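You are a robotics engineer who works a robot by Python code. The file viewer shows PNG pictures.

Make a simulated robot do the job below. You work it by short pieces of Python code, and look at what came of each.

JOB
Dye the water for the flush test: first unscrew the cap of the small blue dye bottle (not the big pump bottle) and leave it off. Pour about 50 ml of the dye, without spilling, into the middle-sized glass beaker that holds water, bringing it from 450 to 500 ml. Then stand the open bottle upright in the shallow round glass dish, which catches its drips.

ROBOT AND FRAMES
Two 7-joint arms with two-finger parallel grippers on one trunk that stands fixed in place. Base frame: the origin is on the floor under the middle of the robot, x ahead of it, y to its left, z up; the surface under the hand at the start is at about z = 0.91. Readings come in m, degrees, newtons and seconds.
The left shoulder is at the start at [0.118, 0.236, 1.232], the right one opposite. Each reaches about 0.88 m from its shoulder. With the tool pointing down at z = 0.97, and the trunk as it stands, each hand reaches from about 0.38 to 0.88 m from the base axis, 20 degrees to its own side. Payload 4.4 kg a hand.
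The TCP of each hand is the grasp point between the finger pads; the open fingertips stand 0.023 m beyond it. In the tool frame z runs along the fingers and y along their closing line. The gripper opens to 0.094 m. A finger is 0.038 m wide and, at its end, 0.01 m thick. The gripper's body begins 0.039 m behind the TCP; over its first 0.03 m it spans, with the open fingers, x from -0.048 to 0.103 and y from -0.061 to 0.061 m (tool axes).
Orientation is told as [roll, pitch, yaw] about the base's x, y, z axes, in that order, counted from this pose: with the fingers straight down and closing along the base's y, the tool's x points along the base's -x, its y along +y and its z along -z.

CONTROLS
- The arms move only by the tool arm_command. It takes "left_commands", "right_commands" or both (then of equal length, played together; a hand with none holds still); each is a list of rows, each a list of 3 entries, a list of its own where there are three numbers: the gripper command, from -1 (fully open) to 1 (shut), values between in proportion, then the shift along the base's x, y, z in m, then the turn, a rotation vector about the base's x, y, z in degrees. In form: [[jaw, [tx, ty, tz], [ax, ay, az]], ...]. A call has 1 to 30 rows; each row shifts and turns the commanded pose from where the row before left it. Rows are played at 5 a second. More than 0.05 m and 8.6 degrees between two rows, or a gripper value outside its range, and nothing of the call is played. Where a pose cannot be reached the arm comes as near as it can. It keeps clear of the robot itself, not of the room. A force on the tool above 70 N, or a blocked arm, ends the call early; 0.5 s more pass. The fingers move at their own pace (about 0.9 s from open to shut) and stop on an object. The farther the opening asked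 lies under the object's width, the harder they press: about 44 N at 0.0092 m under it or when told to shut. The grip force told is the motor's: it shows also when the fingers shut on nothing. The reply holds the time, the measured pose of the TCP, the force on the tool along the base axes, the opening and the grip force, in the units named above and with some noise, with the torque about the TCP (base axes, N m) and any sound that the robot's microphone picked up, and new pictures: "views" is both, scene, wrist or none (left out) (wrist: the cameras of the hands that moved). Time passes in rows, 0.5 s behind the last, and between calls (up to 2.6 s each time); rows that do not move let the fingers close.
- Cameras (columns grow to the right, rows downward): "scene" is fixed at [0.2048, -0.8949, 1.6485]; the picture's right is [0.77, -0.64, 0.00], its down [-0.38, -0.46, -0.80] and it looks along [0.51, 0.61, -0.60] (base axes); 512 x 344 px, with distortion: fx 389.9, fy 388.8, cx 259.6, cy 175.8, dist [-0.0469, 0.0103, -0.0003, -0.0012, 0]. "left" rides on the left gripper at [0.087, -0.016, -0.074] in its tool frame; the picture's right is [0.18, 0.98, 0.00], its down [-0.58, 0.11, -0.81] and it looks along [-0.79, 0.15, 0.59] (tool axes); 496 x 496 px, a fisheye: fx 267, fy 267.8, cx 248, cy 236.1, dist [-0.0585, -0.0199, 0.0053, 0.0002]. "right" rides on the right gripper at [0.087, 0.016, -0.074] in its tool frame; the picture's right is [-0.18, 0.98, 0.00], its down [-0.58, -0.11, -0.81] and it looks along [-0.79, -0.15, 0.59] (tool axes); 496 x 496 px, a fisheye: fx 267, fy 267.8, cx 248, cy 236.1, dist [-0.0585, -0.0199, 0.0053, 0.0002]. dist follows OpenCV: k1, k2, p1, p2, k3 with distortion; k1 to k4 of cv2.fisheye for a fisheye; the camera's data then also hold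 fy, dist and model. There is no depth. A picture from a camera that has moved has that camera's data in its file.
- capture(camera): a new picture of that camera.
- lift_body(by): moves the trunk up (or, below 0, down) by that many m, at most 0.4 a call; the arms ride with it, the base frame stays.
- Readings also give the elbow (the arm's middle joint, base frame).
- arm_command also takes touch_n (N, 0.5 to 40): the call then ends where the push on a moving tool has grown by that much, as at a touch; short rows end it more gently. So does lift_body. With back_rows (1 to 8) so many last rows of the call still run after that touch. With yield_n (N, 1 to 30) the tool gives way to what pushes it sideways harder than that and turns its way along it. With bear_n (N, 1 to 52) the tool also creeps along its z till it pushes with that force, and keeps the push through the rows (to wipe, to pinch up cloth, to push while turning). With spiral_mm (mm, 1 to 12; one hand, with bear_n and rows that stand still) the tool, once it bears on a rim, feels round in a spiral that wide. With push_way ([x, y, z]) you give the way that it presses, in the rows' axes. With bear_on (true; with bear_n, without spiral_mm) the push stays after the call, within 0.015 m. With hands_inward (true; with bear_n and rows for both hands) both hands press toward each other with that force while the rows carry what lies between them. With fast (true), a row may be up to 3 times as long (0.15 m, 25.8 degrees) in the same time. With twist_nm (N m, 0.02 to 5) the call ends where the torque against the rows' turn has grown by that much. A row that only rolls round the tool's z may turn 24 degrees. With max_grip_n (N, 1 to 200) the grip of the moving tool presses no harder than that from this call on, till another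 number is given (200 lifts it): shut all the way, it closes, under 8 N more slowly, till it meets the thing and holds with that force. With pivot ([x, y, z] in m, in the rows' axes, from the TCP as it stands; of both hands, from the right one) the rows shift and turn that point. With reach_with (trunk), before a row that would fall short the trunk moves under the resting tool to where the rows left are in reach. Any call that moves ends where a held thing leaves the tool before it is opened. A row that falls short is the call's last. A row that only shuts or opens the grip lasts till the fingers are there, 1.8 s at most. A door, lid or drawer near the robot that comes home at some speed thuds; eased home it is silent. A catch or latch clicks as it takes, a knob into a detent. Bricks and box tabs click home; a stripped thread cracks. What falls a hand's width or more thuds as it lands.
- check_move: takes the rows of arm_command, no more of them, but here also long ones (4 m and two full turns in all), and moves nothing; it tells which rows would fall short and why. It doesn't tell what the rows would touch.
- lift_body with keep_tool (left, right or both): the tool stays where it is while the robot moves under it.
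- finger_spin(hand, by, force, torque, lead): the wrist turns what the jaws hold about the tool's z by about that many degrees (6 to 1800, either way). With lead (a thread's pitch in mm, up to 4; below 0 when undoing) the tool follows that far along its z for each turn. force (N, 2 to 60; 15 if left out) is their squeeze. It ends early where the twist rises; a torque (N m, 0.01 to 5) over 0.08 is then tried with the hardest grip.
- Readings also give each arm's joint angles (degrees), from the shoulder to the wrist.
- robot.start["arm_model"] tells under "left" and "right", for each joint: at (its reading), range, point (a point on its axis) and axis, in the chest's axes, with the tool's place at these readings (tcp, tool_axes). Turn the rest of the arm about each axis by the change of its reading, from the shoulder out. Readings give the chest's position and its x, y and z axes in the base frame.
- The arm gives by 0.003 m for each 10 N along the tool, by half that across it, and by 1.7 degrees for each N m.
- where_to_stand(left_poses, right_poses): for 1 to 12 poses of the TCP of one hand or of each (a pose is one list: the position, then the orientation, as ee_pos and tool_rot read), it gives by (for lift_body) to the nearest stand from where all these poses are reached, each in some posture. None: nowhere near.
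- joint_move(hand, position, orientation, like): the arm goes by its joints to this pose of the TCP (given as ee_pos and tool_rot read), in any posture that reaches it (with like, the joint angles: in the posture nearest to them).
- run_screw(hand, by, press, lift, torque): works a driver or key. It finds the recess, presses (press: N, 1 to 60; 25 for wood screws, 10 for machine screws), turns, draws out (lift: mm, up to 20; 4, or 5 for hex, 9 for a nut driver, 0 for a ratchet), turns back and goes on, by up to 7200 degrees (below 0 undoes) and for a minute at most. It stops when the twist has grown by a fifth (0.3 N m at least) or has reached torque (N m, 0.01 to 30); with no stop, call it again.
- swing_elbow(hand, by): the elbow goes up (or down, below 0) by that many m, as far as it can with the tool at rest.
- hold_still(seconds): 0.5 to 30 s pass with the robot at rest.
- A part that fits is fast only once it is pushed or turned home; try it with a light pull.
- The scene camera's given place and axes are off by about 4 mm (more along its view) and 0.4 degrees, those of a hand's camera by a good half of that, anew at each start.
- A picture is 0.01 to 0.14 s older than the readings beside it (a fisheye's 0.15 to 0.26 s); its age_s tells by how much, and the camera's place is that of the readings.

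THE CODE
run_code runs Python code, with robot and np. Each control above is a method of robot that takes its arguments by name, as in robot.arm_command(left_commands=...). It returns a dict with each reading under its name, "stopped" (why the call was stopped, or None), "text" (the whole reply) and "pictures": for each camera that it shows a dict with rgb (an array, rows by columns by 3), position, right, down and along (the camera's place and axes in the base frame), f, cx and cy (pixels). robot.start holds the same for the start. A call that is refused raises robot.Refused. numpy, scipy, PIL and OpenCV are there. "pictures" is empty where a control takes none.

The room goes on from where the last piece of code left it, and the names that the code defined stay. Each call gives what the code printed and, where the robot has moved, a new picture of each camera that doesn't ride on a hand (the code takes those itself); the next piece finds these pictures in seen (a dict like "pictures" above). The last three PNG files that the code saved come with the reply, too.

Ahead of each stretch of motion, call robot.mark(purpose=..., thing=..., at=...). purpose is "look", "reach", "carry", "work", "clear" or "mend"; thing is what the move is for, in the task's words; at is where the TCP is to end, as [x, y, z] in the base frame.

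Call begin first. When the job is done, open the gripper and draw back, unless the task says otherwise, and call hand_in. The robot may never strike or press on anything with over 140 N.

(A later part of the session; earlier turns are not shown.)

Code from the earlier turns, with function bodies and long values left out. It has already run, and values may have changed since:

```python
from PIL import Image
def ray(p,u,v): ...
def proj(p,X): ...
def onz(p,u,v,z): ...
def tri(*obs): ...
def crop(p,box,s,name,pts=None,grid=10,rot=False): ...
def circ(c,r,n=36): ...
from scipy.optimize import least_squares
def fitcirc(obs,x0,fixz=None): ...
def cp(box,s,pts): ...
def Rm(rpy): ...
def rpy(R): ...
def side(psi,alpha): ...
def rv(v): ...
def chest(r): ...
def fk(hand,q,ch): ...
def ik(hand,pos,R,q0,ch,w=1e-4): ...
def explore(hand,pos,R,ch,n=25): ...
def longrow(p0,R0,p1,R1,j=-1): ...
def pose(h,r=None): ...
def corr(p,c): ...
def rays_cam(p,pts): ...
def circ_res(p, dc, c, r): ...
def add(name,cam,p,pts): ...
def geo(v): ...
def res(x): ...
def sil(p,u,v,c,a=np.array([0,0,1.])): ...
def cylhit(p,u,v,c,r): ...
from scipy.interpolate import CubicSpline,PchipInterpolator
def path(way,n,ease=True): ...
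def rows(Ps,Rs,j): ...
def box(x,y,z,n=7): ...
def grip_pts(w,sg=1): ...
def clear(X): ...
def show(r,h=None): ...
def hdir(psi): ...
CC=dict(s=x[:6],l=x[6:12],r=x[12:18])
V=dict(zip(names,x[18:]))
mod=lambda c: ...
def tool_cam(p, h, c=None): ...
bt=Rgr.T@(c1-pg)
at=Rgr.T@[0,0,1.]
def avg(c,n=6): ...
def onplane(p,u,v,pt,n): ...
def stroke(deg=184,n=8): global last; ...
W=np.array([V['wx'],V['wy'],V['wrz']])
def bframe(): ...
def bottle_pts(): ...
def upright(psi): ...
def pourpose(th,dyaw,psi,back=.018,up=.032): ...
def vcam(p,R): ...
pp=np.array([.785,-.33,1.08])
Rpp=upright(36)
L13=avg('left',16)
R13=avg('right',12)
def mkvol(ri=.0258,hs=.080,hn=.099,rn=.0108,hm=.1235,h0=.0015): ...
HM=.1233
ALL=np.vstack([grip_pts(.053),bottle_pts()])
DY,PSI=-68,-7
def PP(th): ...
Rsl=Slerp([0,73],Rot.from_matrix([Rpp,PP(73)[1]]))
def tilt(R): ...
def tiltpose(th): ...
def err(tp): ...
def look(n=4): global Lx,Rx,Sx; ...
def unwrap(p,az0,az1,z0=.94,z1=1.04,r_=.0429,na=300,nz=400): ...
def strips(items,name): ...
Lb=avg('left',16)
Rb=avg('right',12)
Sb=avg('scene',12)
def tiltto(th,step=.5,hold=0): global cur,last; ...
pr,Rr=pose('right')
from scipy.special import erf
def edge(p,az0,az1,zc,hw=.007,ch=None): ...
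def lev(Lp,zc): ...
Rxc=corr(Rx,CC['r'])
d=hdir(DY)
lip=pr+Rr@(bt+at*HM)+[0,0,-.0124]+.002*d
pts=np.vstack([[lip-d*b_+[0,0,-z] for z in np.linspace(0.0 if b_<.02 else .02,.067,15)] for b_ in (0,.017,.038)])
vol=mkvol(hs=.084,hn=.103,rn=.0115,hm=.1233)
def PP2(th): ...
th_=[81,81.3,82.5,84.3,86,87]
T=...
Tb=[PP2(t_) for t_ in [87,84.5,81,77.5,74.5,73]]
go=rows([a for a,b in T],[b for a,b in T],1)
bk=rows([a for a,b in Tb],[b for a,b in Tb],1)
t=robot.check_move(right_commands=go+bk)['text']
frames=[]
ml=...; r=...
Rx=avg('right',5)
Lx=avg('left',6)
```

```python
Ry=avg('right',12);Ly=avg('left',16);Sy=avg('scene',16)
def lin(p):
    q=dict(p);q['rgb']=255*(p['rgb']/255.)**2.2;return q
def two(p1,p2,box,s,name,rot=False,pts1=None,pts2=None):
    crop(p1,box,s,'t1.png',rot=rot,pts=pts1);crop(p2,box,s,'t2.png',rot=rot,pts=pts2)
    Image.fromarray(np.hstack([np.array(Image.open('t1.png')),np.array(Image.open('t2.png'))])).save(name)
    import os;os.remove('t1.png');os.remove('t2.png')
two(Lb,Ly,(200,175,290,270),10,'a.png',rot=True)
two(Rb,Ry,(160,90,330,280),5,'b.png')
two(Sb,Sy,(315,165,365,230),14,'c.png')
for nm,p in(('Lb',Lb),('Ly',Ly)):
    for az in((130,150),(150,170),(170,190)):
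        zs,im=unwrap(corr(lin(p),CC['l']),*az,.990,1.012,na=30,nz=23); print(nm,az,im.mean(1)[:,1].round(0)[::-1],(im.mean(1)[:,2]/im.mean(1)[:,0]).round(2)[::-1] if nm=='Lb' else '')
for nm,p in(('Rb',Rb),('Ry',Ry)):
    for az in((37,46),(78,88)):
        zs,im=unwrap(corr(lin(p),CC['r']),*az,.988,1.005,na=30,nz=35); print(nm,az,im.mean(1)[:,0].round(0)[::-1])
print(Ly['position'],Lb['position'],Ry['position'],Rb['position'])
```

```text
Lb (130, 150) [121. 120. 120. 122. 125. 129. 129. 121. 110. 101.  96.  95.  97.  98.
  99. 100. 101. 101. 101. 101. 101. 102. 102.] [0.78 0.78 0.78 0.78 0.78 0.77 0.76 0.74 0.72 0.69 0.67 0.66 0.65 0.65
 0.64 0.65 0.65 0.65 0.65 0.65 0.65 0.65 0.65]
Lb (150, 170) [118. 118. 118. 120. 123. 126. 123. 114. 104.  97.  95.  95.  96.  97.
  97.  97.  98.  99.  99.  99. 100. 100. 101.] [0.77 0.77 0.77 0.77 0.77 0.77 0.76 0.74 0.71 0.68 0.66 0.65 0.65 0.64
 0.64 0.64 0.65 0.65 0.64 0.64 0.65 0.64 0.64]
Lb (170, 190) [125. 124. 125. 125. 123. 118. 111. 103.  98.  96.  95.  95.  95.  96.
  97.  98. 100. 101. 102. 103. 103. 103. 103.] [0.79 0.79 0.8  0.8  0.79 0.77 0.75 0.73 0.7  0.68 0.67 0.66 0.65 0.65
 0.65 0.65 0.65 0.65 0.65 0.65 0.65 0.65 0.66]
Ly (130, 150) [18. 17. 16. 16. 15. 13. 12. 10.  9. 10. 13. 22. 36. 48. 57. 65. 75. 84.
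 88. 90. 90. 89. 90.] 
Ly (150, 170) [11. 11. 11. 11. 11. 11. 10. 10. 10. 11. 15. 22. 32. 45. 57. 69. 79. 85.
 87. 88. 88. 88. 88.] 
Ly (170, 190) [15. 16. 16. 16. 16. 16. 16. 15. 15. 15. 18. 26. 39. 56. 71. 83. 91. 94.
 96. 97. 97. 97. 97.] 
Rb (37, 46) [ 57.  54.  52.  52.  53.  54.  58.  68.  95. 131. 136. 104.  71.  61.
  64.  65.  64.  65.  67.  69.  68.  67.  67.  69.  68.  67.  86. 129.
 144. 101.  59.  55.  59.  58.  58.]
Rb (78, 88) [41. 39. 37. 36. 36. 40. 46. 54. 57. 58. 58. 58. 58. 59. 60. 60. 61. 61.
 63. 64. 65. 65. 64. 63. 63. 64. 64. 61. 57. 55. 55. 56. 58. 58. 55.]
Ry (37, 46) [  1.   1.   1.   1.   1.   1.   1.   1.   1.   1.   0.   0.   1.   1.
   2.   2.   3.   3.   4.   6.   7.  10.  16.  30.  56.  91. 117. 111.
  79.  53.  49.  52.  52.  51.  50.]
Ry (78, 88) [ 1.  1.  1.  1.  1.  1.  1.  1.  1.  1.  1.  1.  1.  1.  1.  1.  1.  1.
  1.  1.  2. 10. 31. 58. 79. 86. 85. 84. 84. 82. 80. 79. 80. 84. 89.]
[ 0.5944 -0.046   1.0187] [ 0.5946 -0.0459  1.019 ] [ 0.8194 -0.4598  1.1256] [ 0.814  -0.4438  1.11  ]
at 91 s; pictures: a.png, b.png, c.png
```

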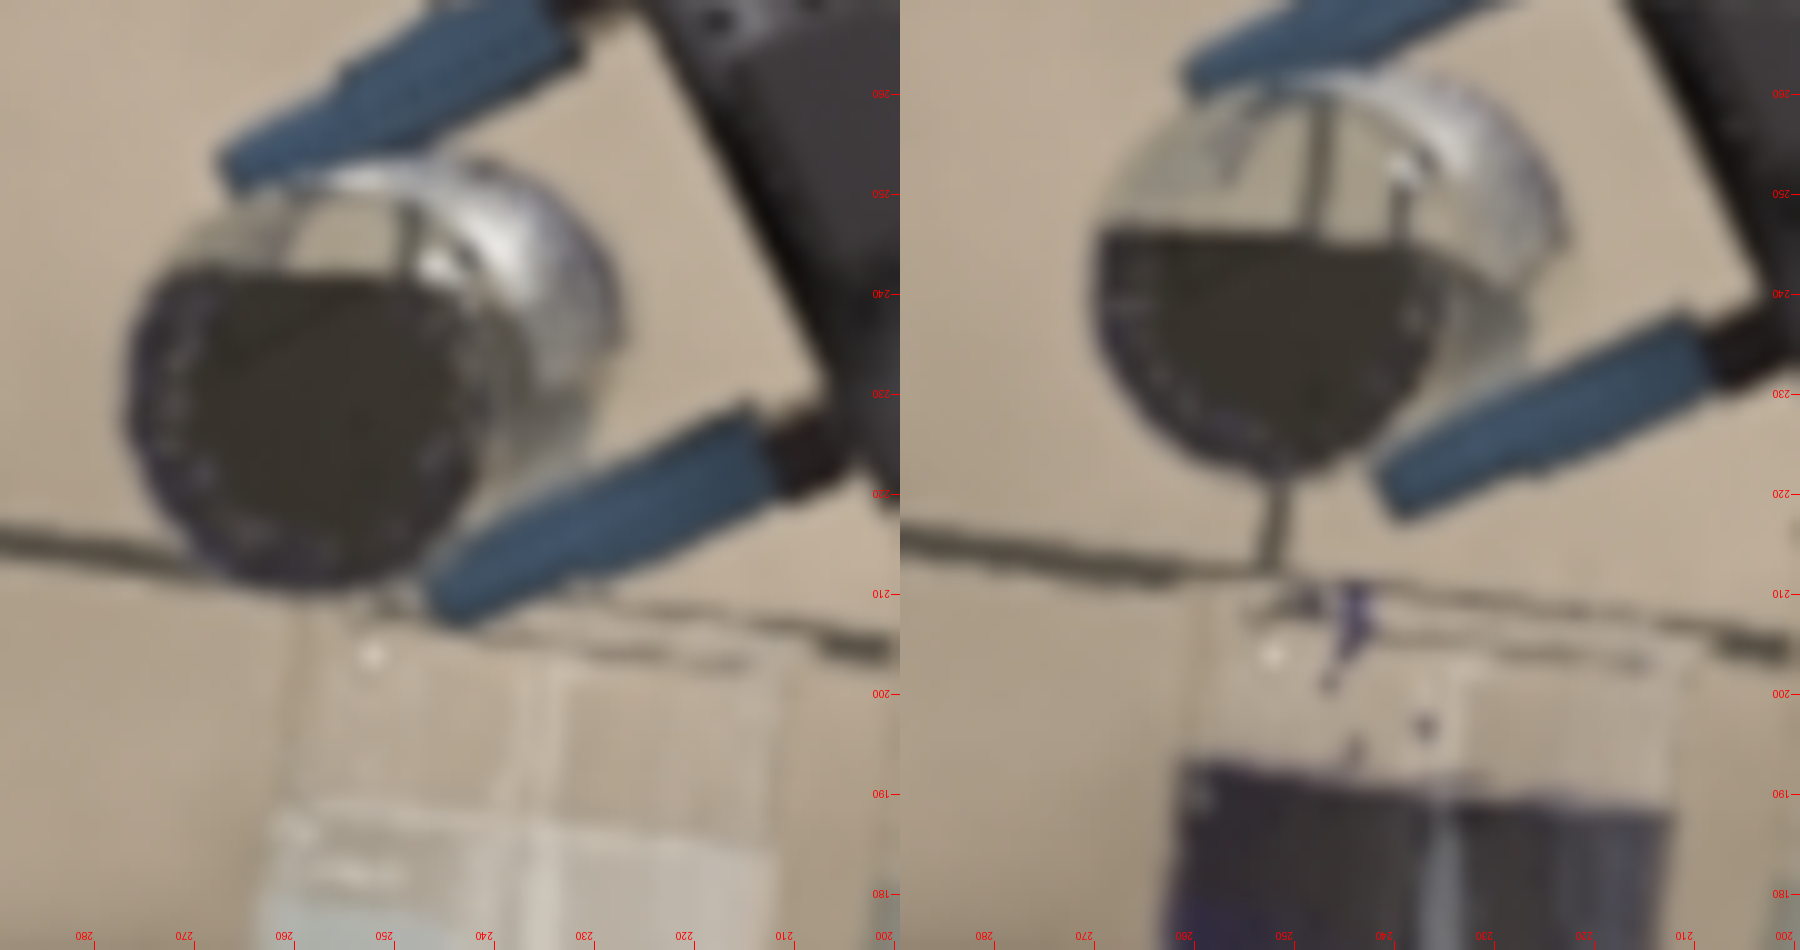

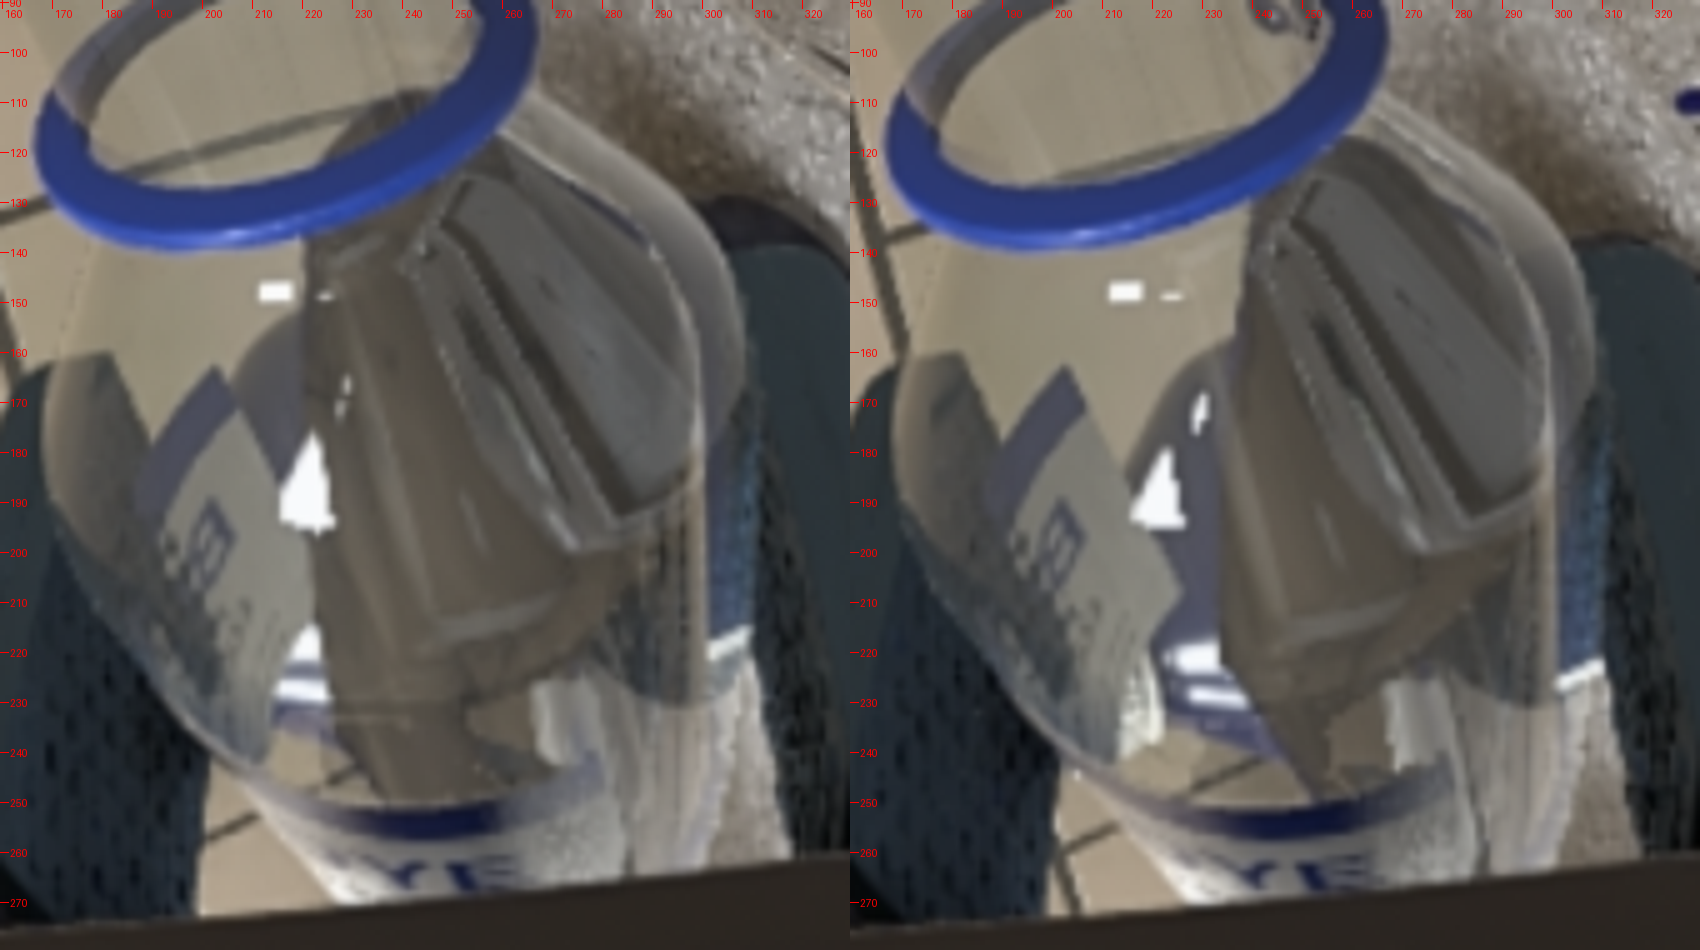

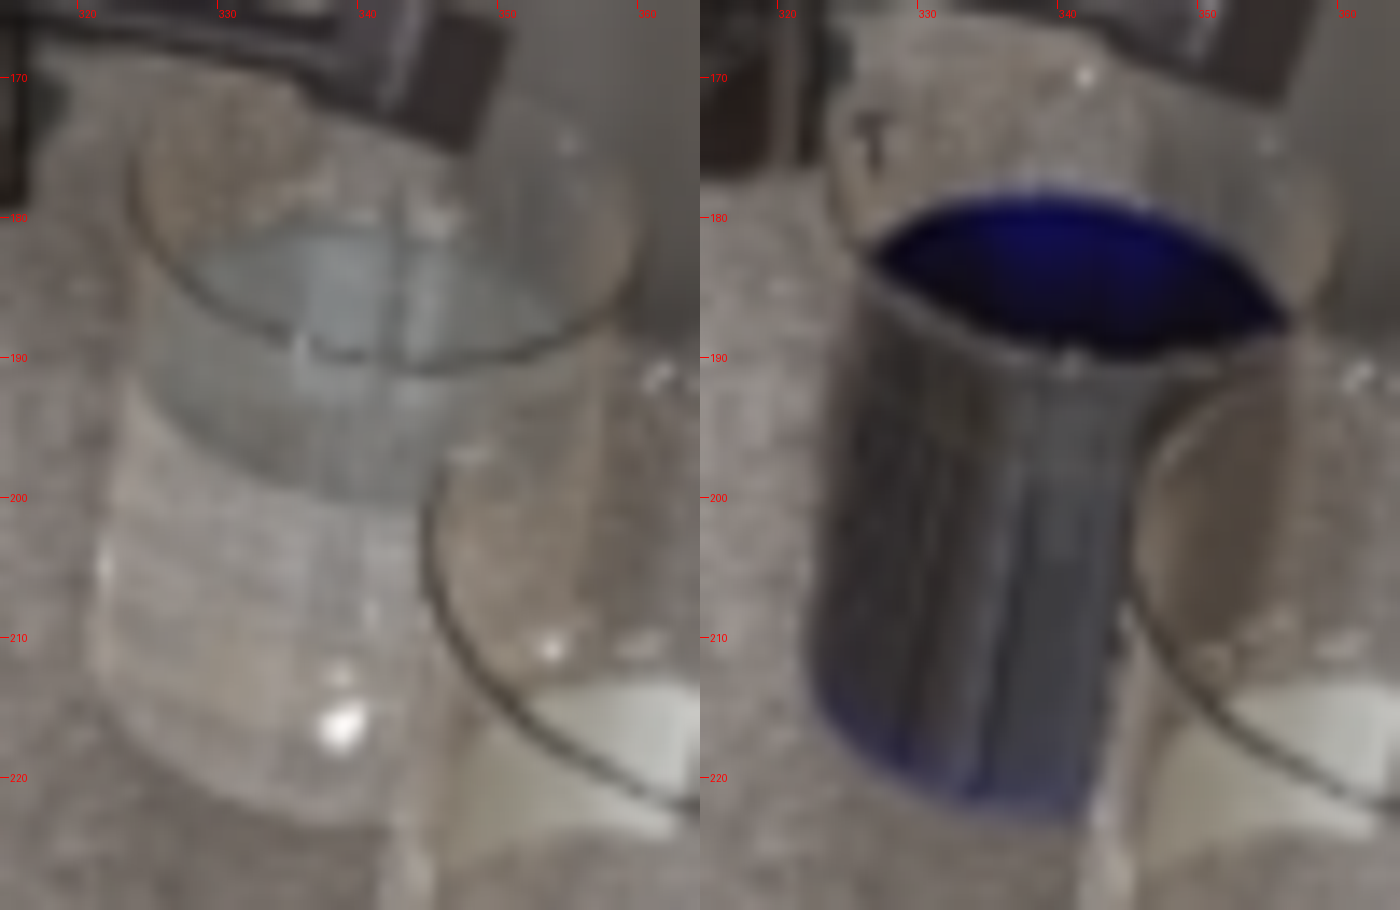

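```python
def farwall(p,u,v,P,R,ri=.0258):
    o,d=ray(p,u,v);c=P+R@bt;a=R@at
    ts=np.linspace(.02,.25,4000);X=o+ts[:,None]*d;h=(X-c)@a;rad=np.linalg.norm(X-c-h[:,None]*a,axis=1)
    ins=(rad<np.interp(h,[0,.084,.103,.1233],[ri,ri,.0115,.0115]))&(h>.0015)&(h<.1233)
    i=np.where(ins)[0][-1]; lipz=(c+a*.1233)[2]-.0115*np.sqrt(1-a[2]**2)
    return round(float(h[i]),3),round(float(X[i,2]-lipz),4)
for nm,p,T_,pts in(('before',Rb,PP(73),[(219,140),(219.5,160),(220,175),(222,210),(225,230),(229,241),(235,248)]),('after',Ry,PP2(73),[(240,131),(238,150),(235,170),(233,195),(233,218),(243,237),(253,248)])):
    o=[farwall(corr(p,CC['r']),*uv,*T_) for uv in pts]; print(nm,o,[round(vol(73,z)) for h,z in o])
for nm,p in(('Sb',Sb),('Sy',Sy)):
    print(nm,[round(edge(corr(lin(p),CC['s']),a,a+20,.993 if nm=='Sb' else 1.002,.009,np.array([1.,0,0])),4) for a in(30,45,60,75)])
for nm,p in(('Rb',Rb),('Ry',Ry),('R13',R13)):
    print(nm,[round(edge(corr(lin(p),CC['r']),a,a+12,.999 if nm=='Ry' else .991,.004,np.array([1.,0,0])),4) for a in(20,75,90,105)])
strips([unwrap(corr(R13,CC['r']),-20,100),unwrap(corr(Rb,CC['r']),-20,100),unwrap(corr(Ry,CC['r']),-20,100)],'b.png')
Image.fromarray(np.hstack([np.array(Image.fromarray(f['rgb'][165:265,205:275]).rotate(180).resize((210,300),Image.BICUBIC)) for f in frames[:10:1]][:8])).save('a.png')
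```

```text
before [(0.065, -0.009), (0.052, -0.0094), (0.042, -0.0096), (0.016, -0.0094), (0.002, -0.0089), (0.002, -0.0074), (0.002, -0.0081)] [105, 103, 102, 103, 105, 113, 109]
after [(0.067, -0.0176), (0.054, -0.0181), (0.04, -0.0177), (0.02, -0.0172), (0.002, -0.016), (0.002, -0.0146), (0.002, -0.0159)] [66, 63, 65, 67, 73, 79, 73]
Sb [np.float64(0.9876), np.float64(0.9989), np.float64(0.9963), np.float64(0.9981)]
Sy [np.float64(1.0014), np.float64(1.001), np.float64(1.0011), np.float64(1.0013)]
Rb [np.float64(0.9929), np.float64(0.9911), np.float64(0.9914), np.float64(0.9917)]
Ry [np.float64(0.999), np.float64(0.9992), np.float64(0.9995), np.float64(0.9995)]
R13 [np.float64(0.9927), np.float64(0.9882), np.float64(0.9882), np.float64(0.9904)]
at 91 s; pictures: b.png, a.png
```

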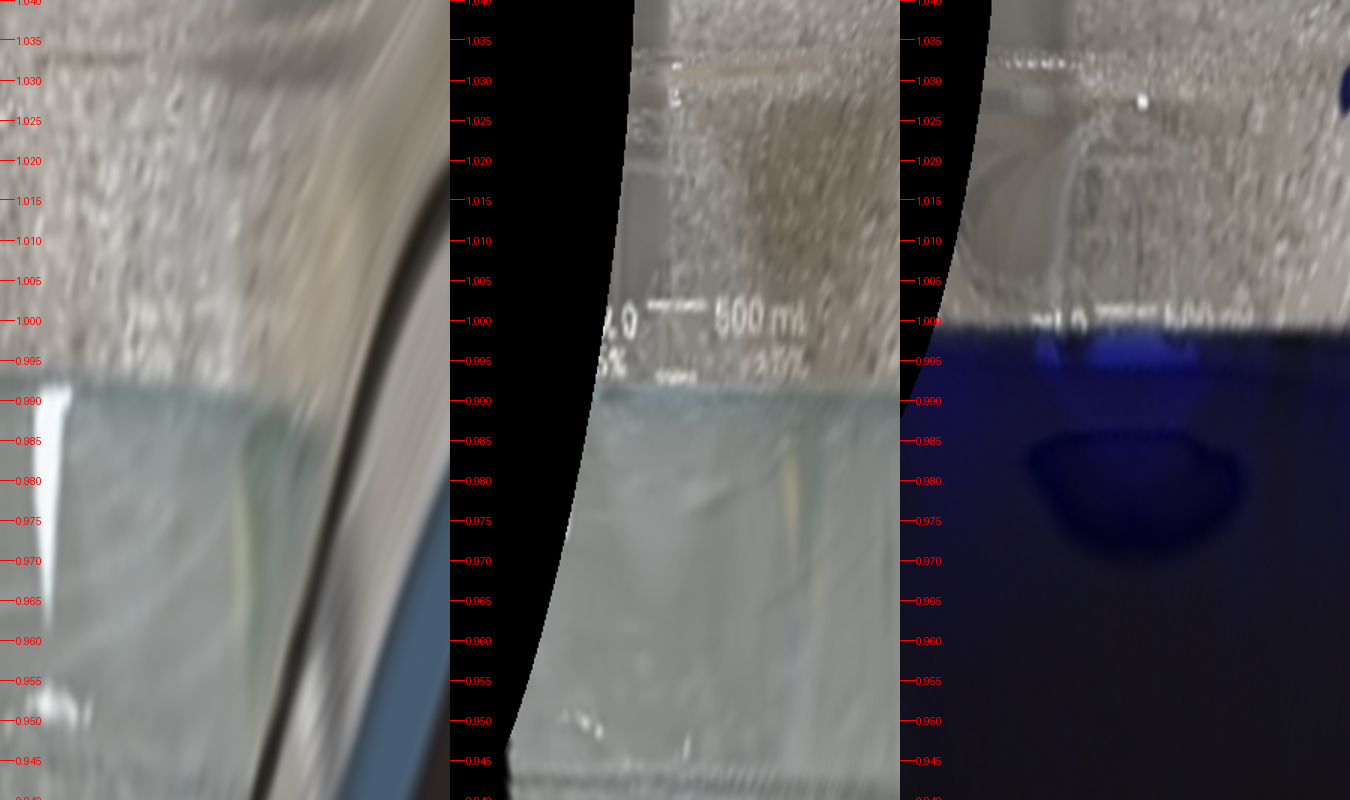

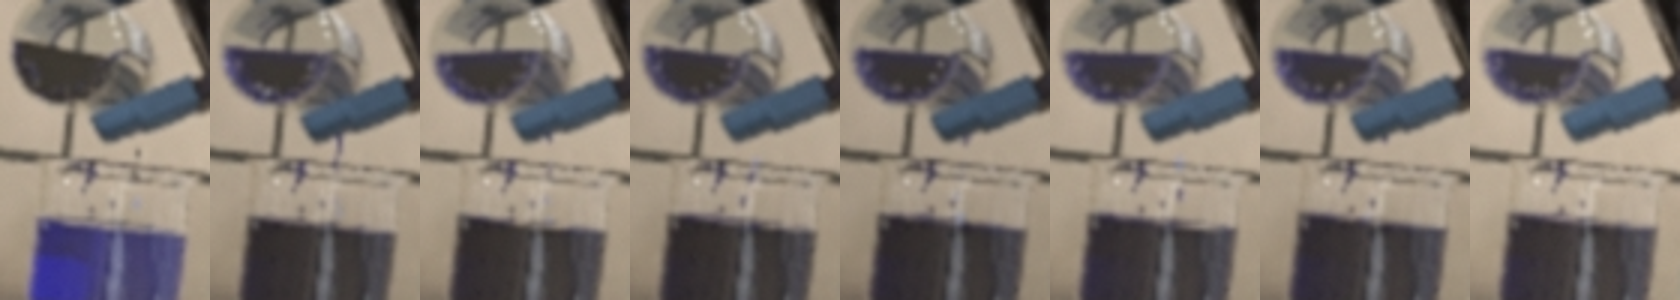

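```python
pe=PP2(73)[0]
def untilt(th):
    s=th/73; a=np.sin(s*np.pi/2)
    return pp+(PP(73)[0]-pp)*np.array([a,a,0])+(pe-PP(73)[0])*np.array([s**3,s**3,0])+[0,0,(pe[2]-pp[2])*s+.012*np.sin(np.pi*s**2)*.5],Rsl(th).as_matrix()
thb=np.clip(PchipInterpolator([0,2,13,16],[73,66,9,0])(np.arange(17)),0,73)
T=[untilt(t_) for t_ in thb]
print([clear(p+ALL@R.T)['water'] for p,R in T])
rr=rows([a for a,b in T],[b for a,b in T],1)
t=robot.check_move(right_commands=rr)['text'];print(t); assert t.startswith('every') and min(clear(p+ALL@R.T)['water'] for p,R in T)>.004
D=np.array([V['dx'],V['dy'],V['tz']])
robot.mark(purpose='work',thing='turn the dye bottle upright after the pour',at=pp.tolist())
r=robot.arm_command(right_commands=rr); last=r; print(err(T[-1])); show(r,'right')
S14=avg('scene',4);L14=avg('left',8);R14=avg('right',8)
two(L13,L14,(185,125,280,275),7,'a.png',rot=True)
two(R13,R14,(160,120,330,280),5,'b.png')
crop(R14,(300,100,496,330),4,'c.png',grid=20)
```

```text
[0.008, 0.011, 0.014, 0.016, 0.019, 0.021, 0.023, 0.024, 0.025, 0.027, 0.028, 0.029, 0.031, 0.033, 0.035, 0.037, 0.039]
every row is in reach
(array([-0.0011,  0.0001,  0.001 ]), array([ 0.25, -0.07, -0.13]), np.float64(0.26))
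t: 94.9
right_ee_pos: [0.7839, -0.3299, 1.081]
right_tool_rot: [-1.5, 78.2, -145.6]
right_force: [0.8, -0.3, -0.1]
right_ft_torque: [0.01, 0.03, 0.03]
right_grip_width: 0.0526
right_grasp_force: 43.2
right_joint angles: [124.0, 97.3, -103.6, 105.4, -128.2, -6.5, 49.2]
right_elbow: [0.355, -0.5674, 1.201]
right joints allow a turn about the tool's z of: [140.0, -250.0]
chest position: [0.158, -0.0005, 1.1018]
at 95 s; pictures: scene, a.png, b.png, c.png
```

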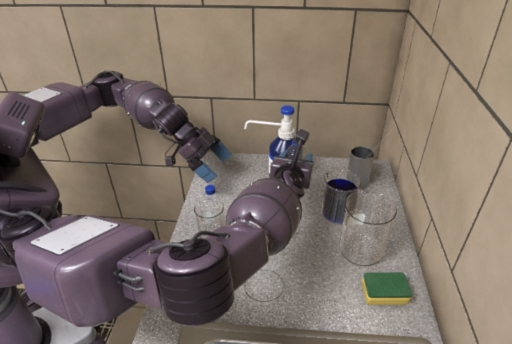

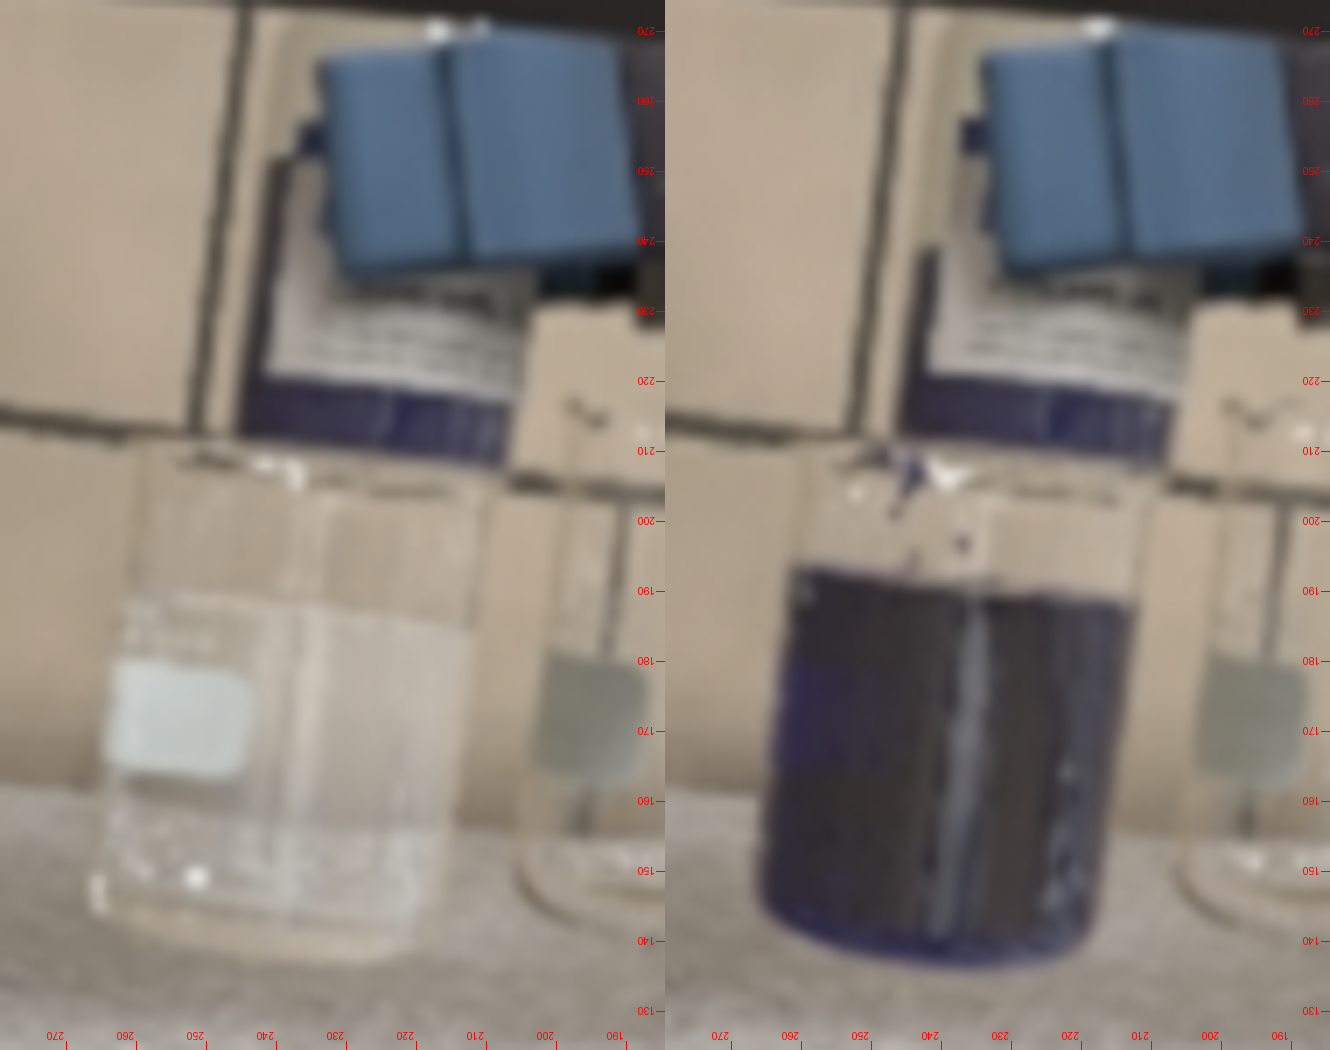

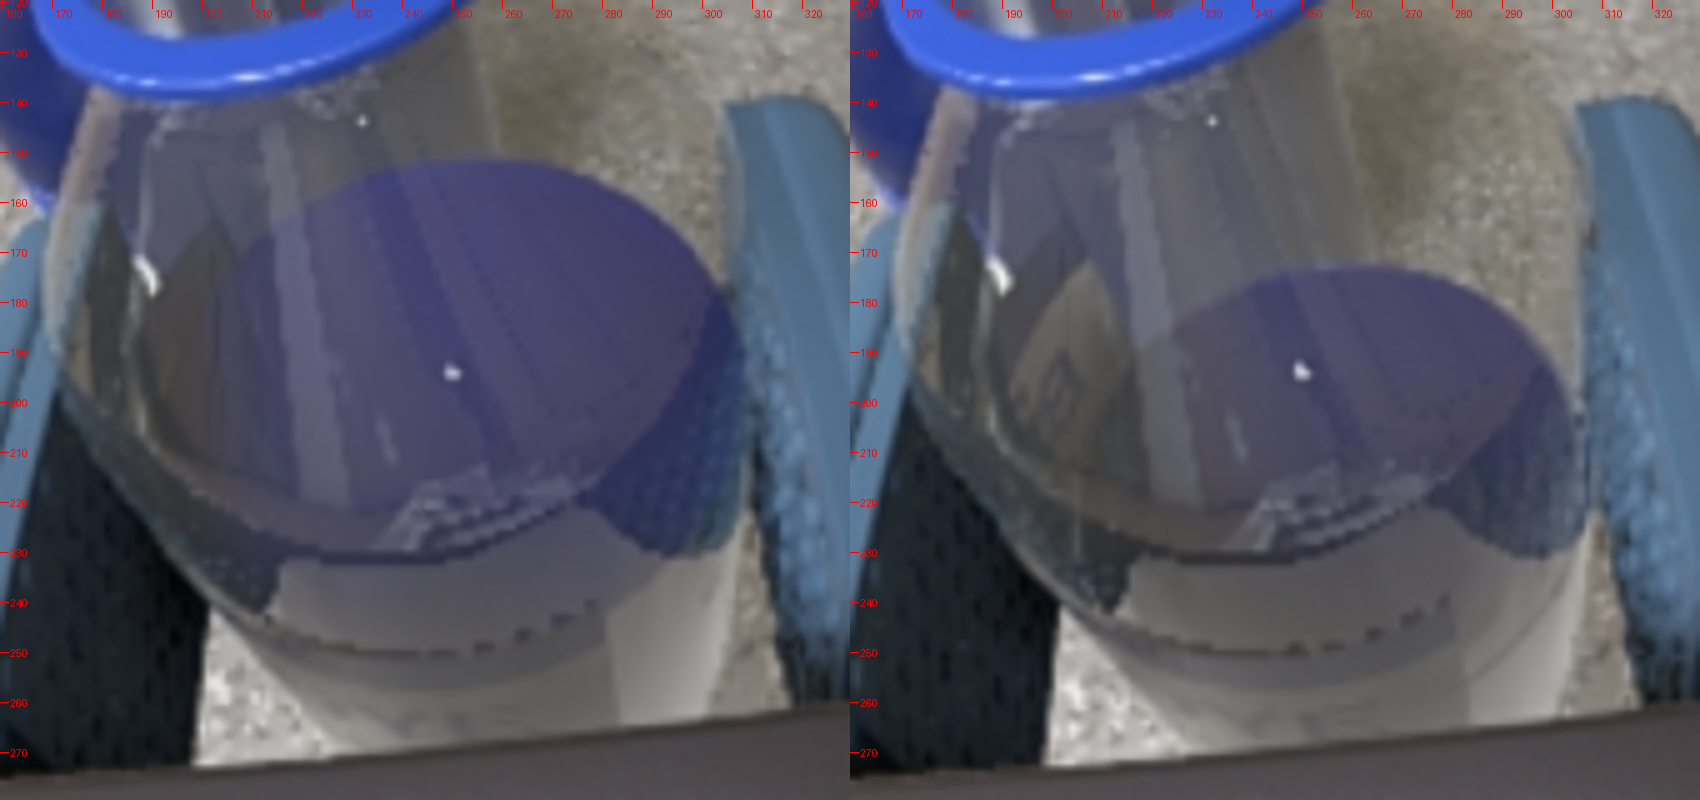

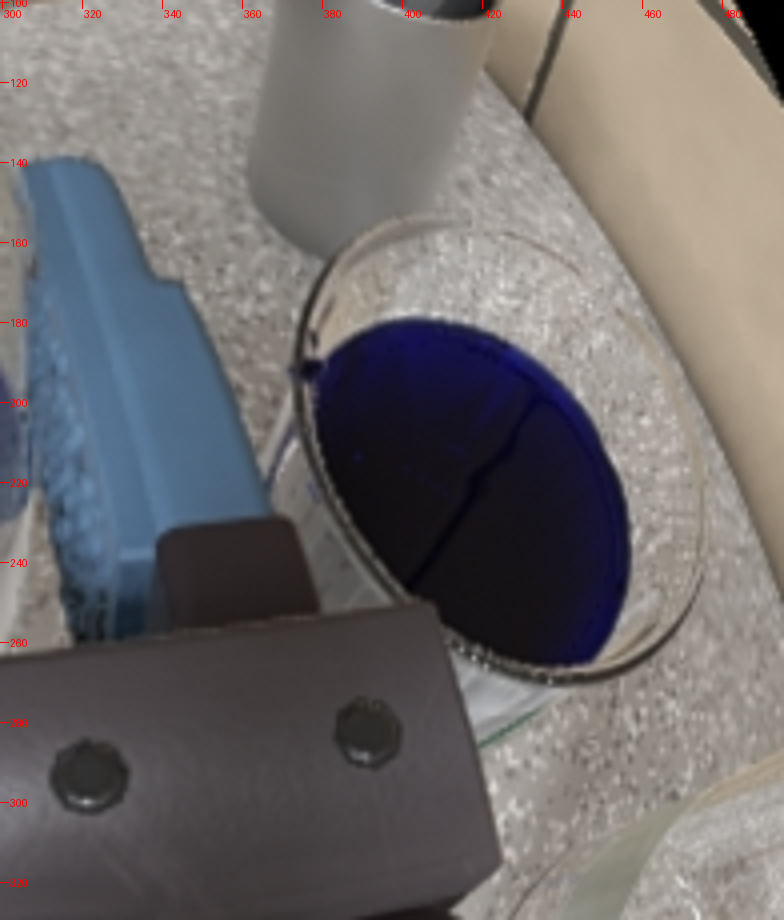

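```python
T_=PP(80.76); pc_=vcam(*T_); pc_['position']=T_[0]+T_[1]@(PP(73)[1].T@(corr(Rb,CC['r'])['position']-PP(73)[0]))
o=[farwall(pc_,*uv,*T_) for uv in [(233,82),(222,107),(217.5,139.5),(219,164.5),(224.5,194.5),(232,224.5),(243,239.5)]];print(o,[round(vol(80.76,z)) for h,z in o])
# far edge of the dye in the upright bottle, sub-pixel
def far_edge(p,us,v0):
    I=(p['rgb']/255.)**2.2; out=[]
    for u,v in zip(us,v0):
        vs=np.arange(v-6,v+7); f=I[vs,u-1:u+2,1].mean(1)
        s=least_squares(lambda a:a[0]+a[1]*erf((vs-a[2])/a[3])-f,[f.mean(),(f[-1]-f[0])/2,v,1.]); out.append((u,s.x[2]))
    return out
e13=far_edge(R13,[240,248,254,264,272,280,288,296],[153,151,151,152,154,157,163,171])
e14=far_edge(R14,[240,248,254,260,272,280,288,296],[177,174,173,172,173,176,180,188])
Tq=(pp,Rpp)
for ri in(.025,.0258,.0268):
    hs=[]
    for p,e in((R13,e13),(R14,e14)):
        pc_=vcam(*Tq); pc_['position']=pp+Rpp@(PP(73)[1].T@(corr(Rb,CC['r'])['position']-PP(73)[0]))
        hs.append(np.array([farwall(pc_,*uv,*Tq,ri)[1] for uv in e])+.1233)
    print(ri,hs[0].round(4),hs[1].round(4),'ml',np.pi*ri**2*1e6*np.median(hs[0]-hs[1]))
# beaker, same pose before and after
rim=lambda p:[(lambda zs,im:zs[np.argmin(im.mean((1,2)))])(*unwrap(corr(p,CC['r']),a,a+15,1.022,1.04,.047,30,181)) for a in(130,160,250,270)]
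print(np.round(rim(R13),4),np.round(rim(R14),4))
for nm,p,zc in(('R13',R13,.992),('R14',R14,.999)):
    print(nm,[round(float(edge(corr(lin(p),CC['r']),a,a+15,zc,.005,np.array([1.,0,0]))),4) for a in(-70,-55,-40,-25,-10,5,20)])
strips([unwrap(corr(R13,CC['r']),-90,80,na=500),unwrap(corr(R14,CC['r']),-90,80,na=500)],'b.png')
two(R13,R14,(365,145,480,275),8,'a.png')
```

```text
[(0.105, -0.0015), (0.083, -0.0043), (0.066, -0.0004), (0.05, 0.0011), (0.025, 0.0014), (0.002, 0.0025), (0.002, 0.0021)] [92, 79, 98, 105, 107, 113, 111]
code42:6: RuntimeWarning: invalid value encountered in sqrt
  i=np.where(ins)[0][-1]; lipz=(c+a*.1233)[2]-.0115*np.sqrt(1-a[2]**2)
0.025 [nan nan nan nan nan nan nan nan] [nan nan nan nan nan nan nan nan] ml nan
0.0258 [nan nan nan nan nan nan nan nan] [nan nan nan nan nan nan nan nan] ml nan
0.0268 [nan nan nan nan nan nan nan nan] [nan nan nan nan nan nan nan nan] ml nan
[1.0324 1.031  1.0381 1.0312] [1.0372 1.0372 1.0369 1.0302]
R13 [0.9905, 0.9956, 0.9949, 0.9939, 0.9911, 0.9931, 0.9924]
R14 [1.0028, 1.0013, 1.0015, 1.0008, 1.0003, 0.9997, 0.9991]
at 95 s; pictures: b.png, a.png
```

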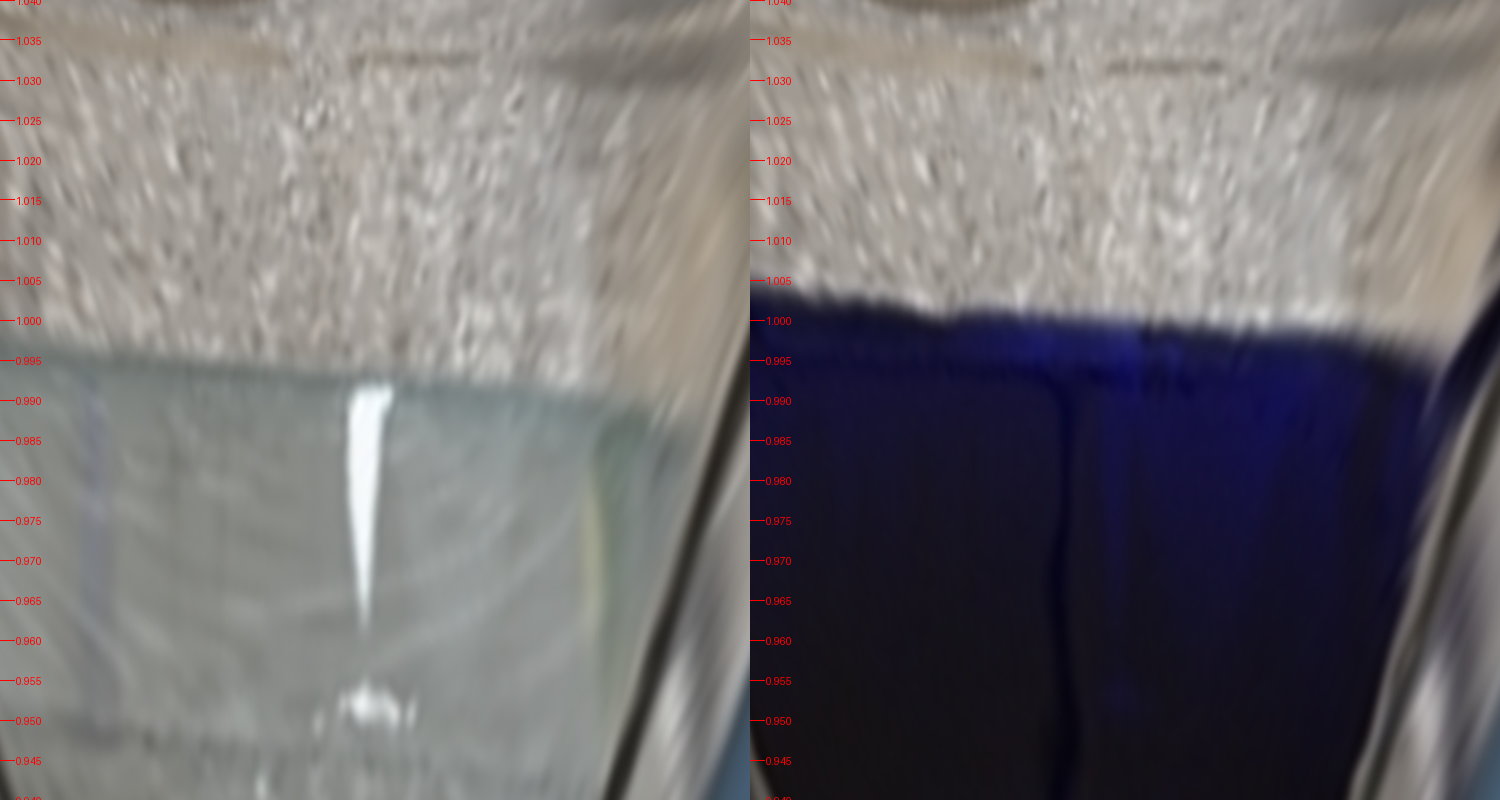

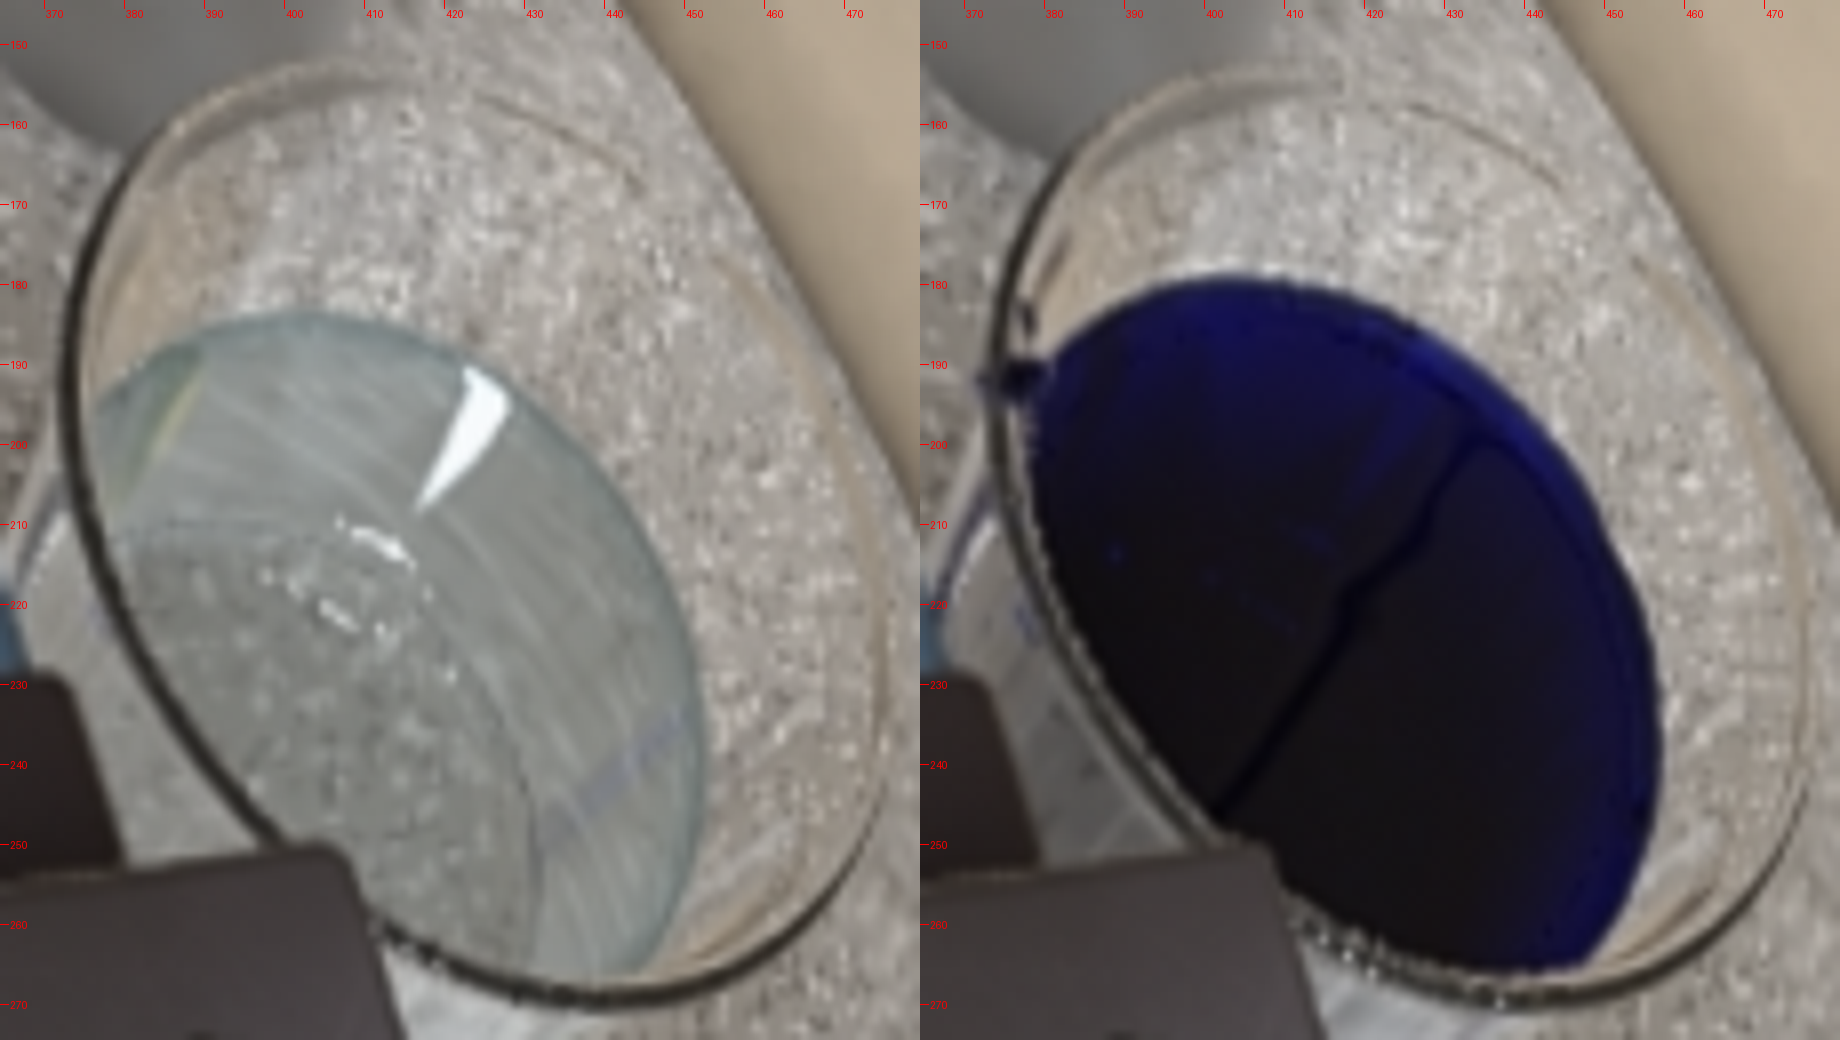

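```python
camt=PP(73)[1].T@(corr(Rb,CC['r'])['position']-PP(73)[0])
def bottle_level(e,ri):
    pc_=vcam(pp,Rpp); pc_['position']=pp+Rpp@camt; c=pp+Rpp@bt; out=[]
    for u,v in e:
        o,d=ray(pc_,u,v); a=d[:2]@d[:2]; b=2*d[:2]@(o-c)[:2]; cc=((o-c)[:2]**2).sum()-ri*ri
        out.append((o+d*(-b+np.sqrt(b*b-4*a*cc))/2/a-c)[2])
    return np.array(out)
for ri in(.025,.0258,.0264,.027):
    h1,h2=bottle_level(e13,ri),bottle_level(e14,ri)
    print(ri,h1.round(4),h2.round(4),'ml',np.pi*ri**2*1e6*np.nanmedian(h1-h2),'V0',np.pi*ri**2*1e6*(np.nanmedian(h1)-.001))
crop(avg('left',10),(195,200,255,265),14,'a.png',rot=True)
```

```text
0.025 [0.0517 0.0519 0.0519 0.0525 0.053  0.0532 0.0545 0.0561] [0.0337 0.0332 0.0328 0.0338 0.0347 0.0355 0.0367 0.0383] ml 35.719699055247546 V0 101.6170480845305
0.0258 [0.0508 0.051  0.051  0.0515 0.0519 0.0519 0.0529 0.0538] [0.0326 0.0321 0.0317 0.0327 0.0334 0.0341 0.035  0.0358] ml 38.33632878598095 V0 106.04517104005589
0.0264 [0.0502 0.0504 0.0503 0.0507 0.0511 0.051  0.0518 0.0522] [0.0319 0.0314 0.0309 0.0319 0.0325 0.0331 0.0338 0.0341] ml 40.37298827649971 V0 109.21582150884754
0.027 [0.0495 0.0497 0.0496 0.05   0.0503 0.0501 0.0507 0.0507] [0.0311 0.0306 0.0302 0.0311 0.0316 0.0321 0.0326 0.0324] ml 42.47404963995667 V0 112.3525786871329
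at 95 s; pictures: a.png
```

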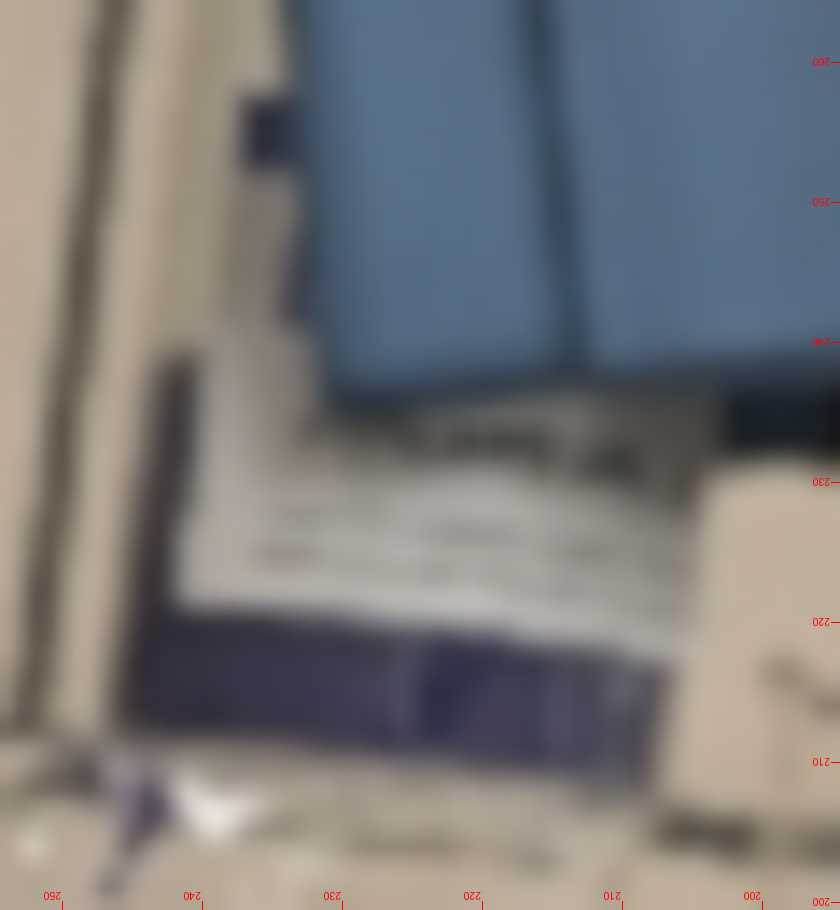

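```python
TH=88.7
T=[untilt(t_) for t_ in np.clip(PchipInterpolator([0,3,14,18],[0,9,60,73])(np.arange(19)),0,73)]+[PP2(t_) for t_ in(75.7,78.2,80.6,82.9,85,86.8,88.1,TH)]
Tb=[PP2(t_) for t_ in [TH,86,82,78,74.7,73]]
print(min(clear(p+ALL@R.T)['water'] for p,R in T+Tb),min(clear(p+ALL@R.T)['big'] for p,R in T+Tb))
go=rows([a for a,b in T],[b for a,b in T],1); bk=rows([a for a,b in Tb],[b for a,b in Tb],1)
t=robot.check_move(right_commands=go)['text'];print(t); assert t.startswith('every')
robot.mark(purpose='work',thing='top up the middle-sized beaker with dye to 500 ml',at=T[-1][0].tolist())
r=robot.arm_command(right_commands=go[:18]); last=r; e=err(T[18]); print(r['t'],e,r['stopped'],r['right_joint angles'])
assert np.linalg.norm(e[0])<.004 and np.linalg.norm(e[1])<1 and not r['stopped']
r=robot.arm_command(right_commands=go[18:]); last=r; print(r['t'],err(T[-1]),r['stopped'])
frames=[]
try:
    for i in range(10): frames.append(robot.capture(camera='right')['pictures']['right'])
finally:
    r=robot.arm_command(right_commands=bk); last=r; print(r['t'],err(Tb[-1]),r['stopped'])
Lz=avg('left',6);Rz=avg('right',8)
two(Ry,Rz,(160,90,330,280),5,'a.png')
strips([unwrap(corr(Rb,CC['r']),-20,100),unwrap(corr(Ry,CC['r']),-20,100),unwrap(corr(Rz,CC['r']),-20,100)],'b.png')
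Image.fromarray(np.vstack([np.hstack([f['rgb'][:260,140:496] for f in frames[k:k+5]]) for k in(0,5)])).save('c.png')
```

```text
0.005 0.017
every row is in reach
99.1 (array([-0.0001,  0.0008,  0.0012]), array([-0.16,  0.08, -0.13]), np.float64(72.88)) None [136.3, 89.2, -112.3, 93.5, -72.7, 18.7, 78.9]
101.0 (array([-0.0003,  0.0006,  0.0006]), array([-0.17,  0.39, -0.21]), np.float64(88.69)) None
107.0 (array([ 0.0011, -0.0004,  0.0011]), array([-0.1 ,  0.35,  0.04]), np.float64(73.04)) None
at 108 s; pictures: scene, a.png, b.png, c.png
```

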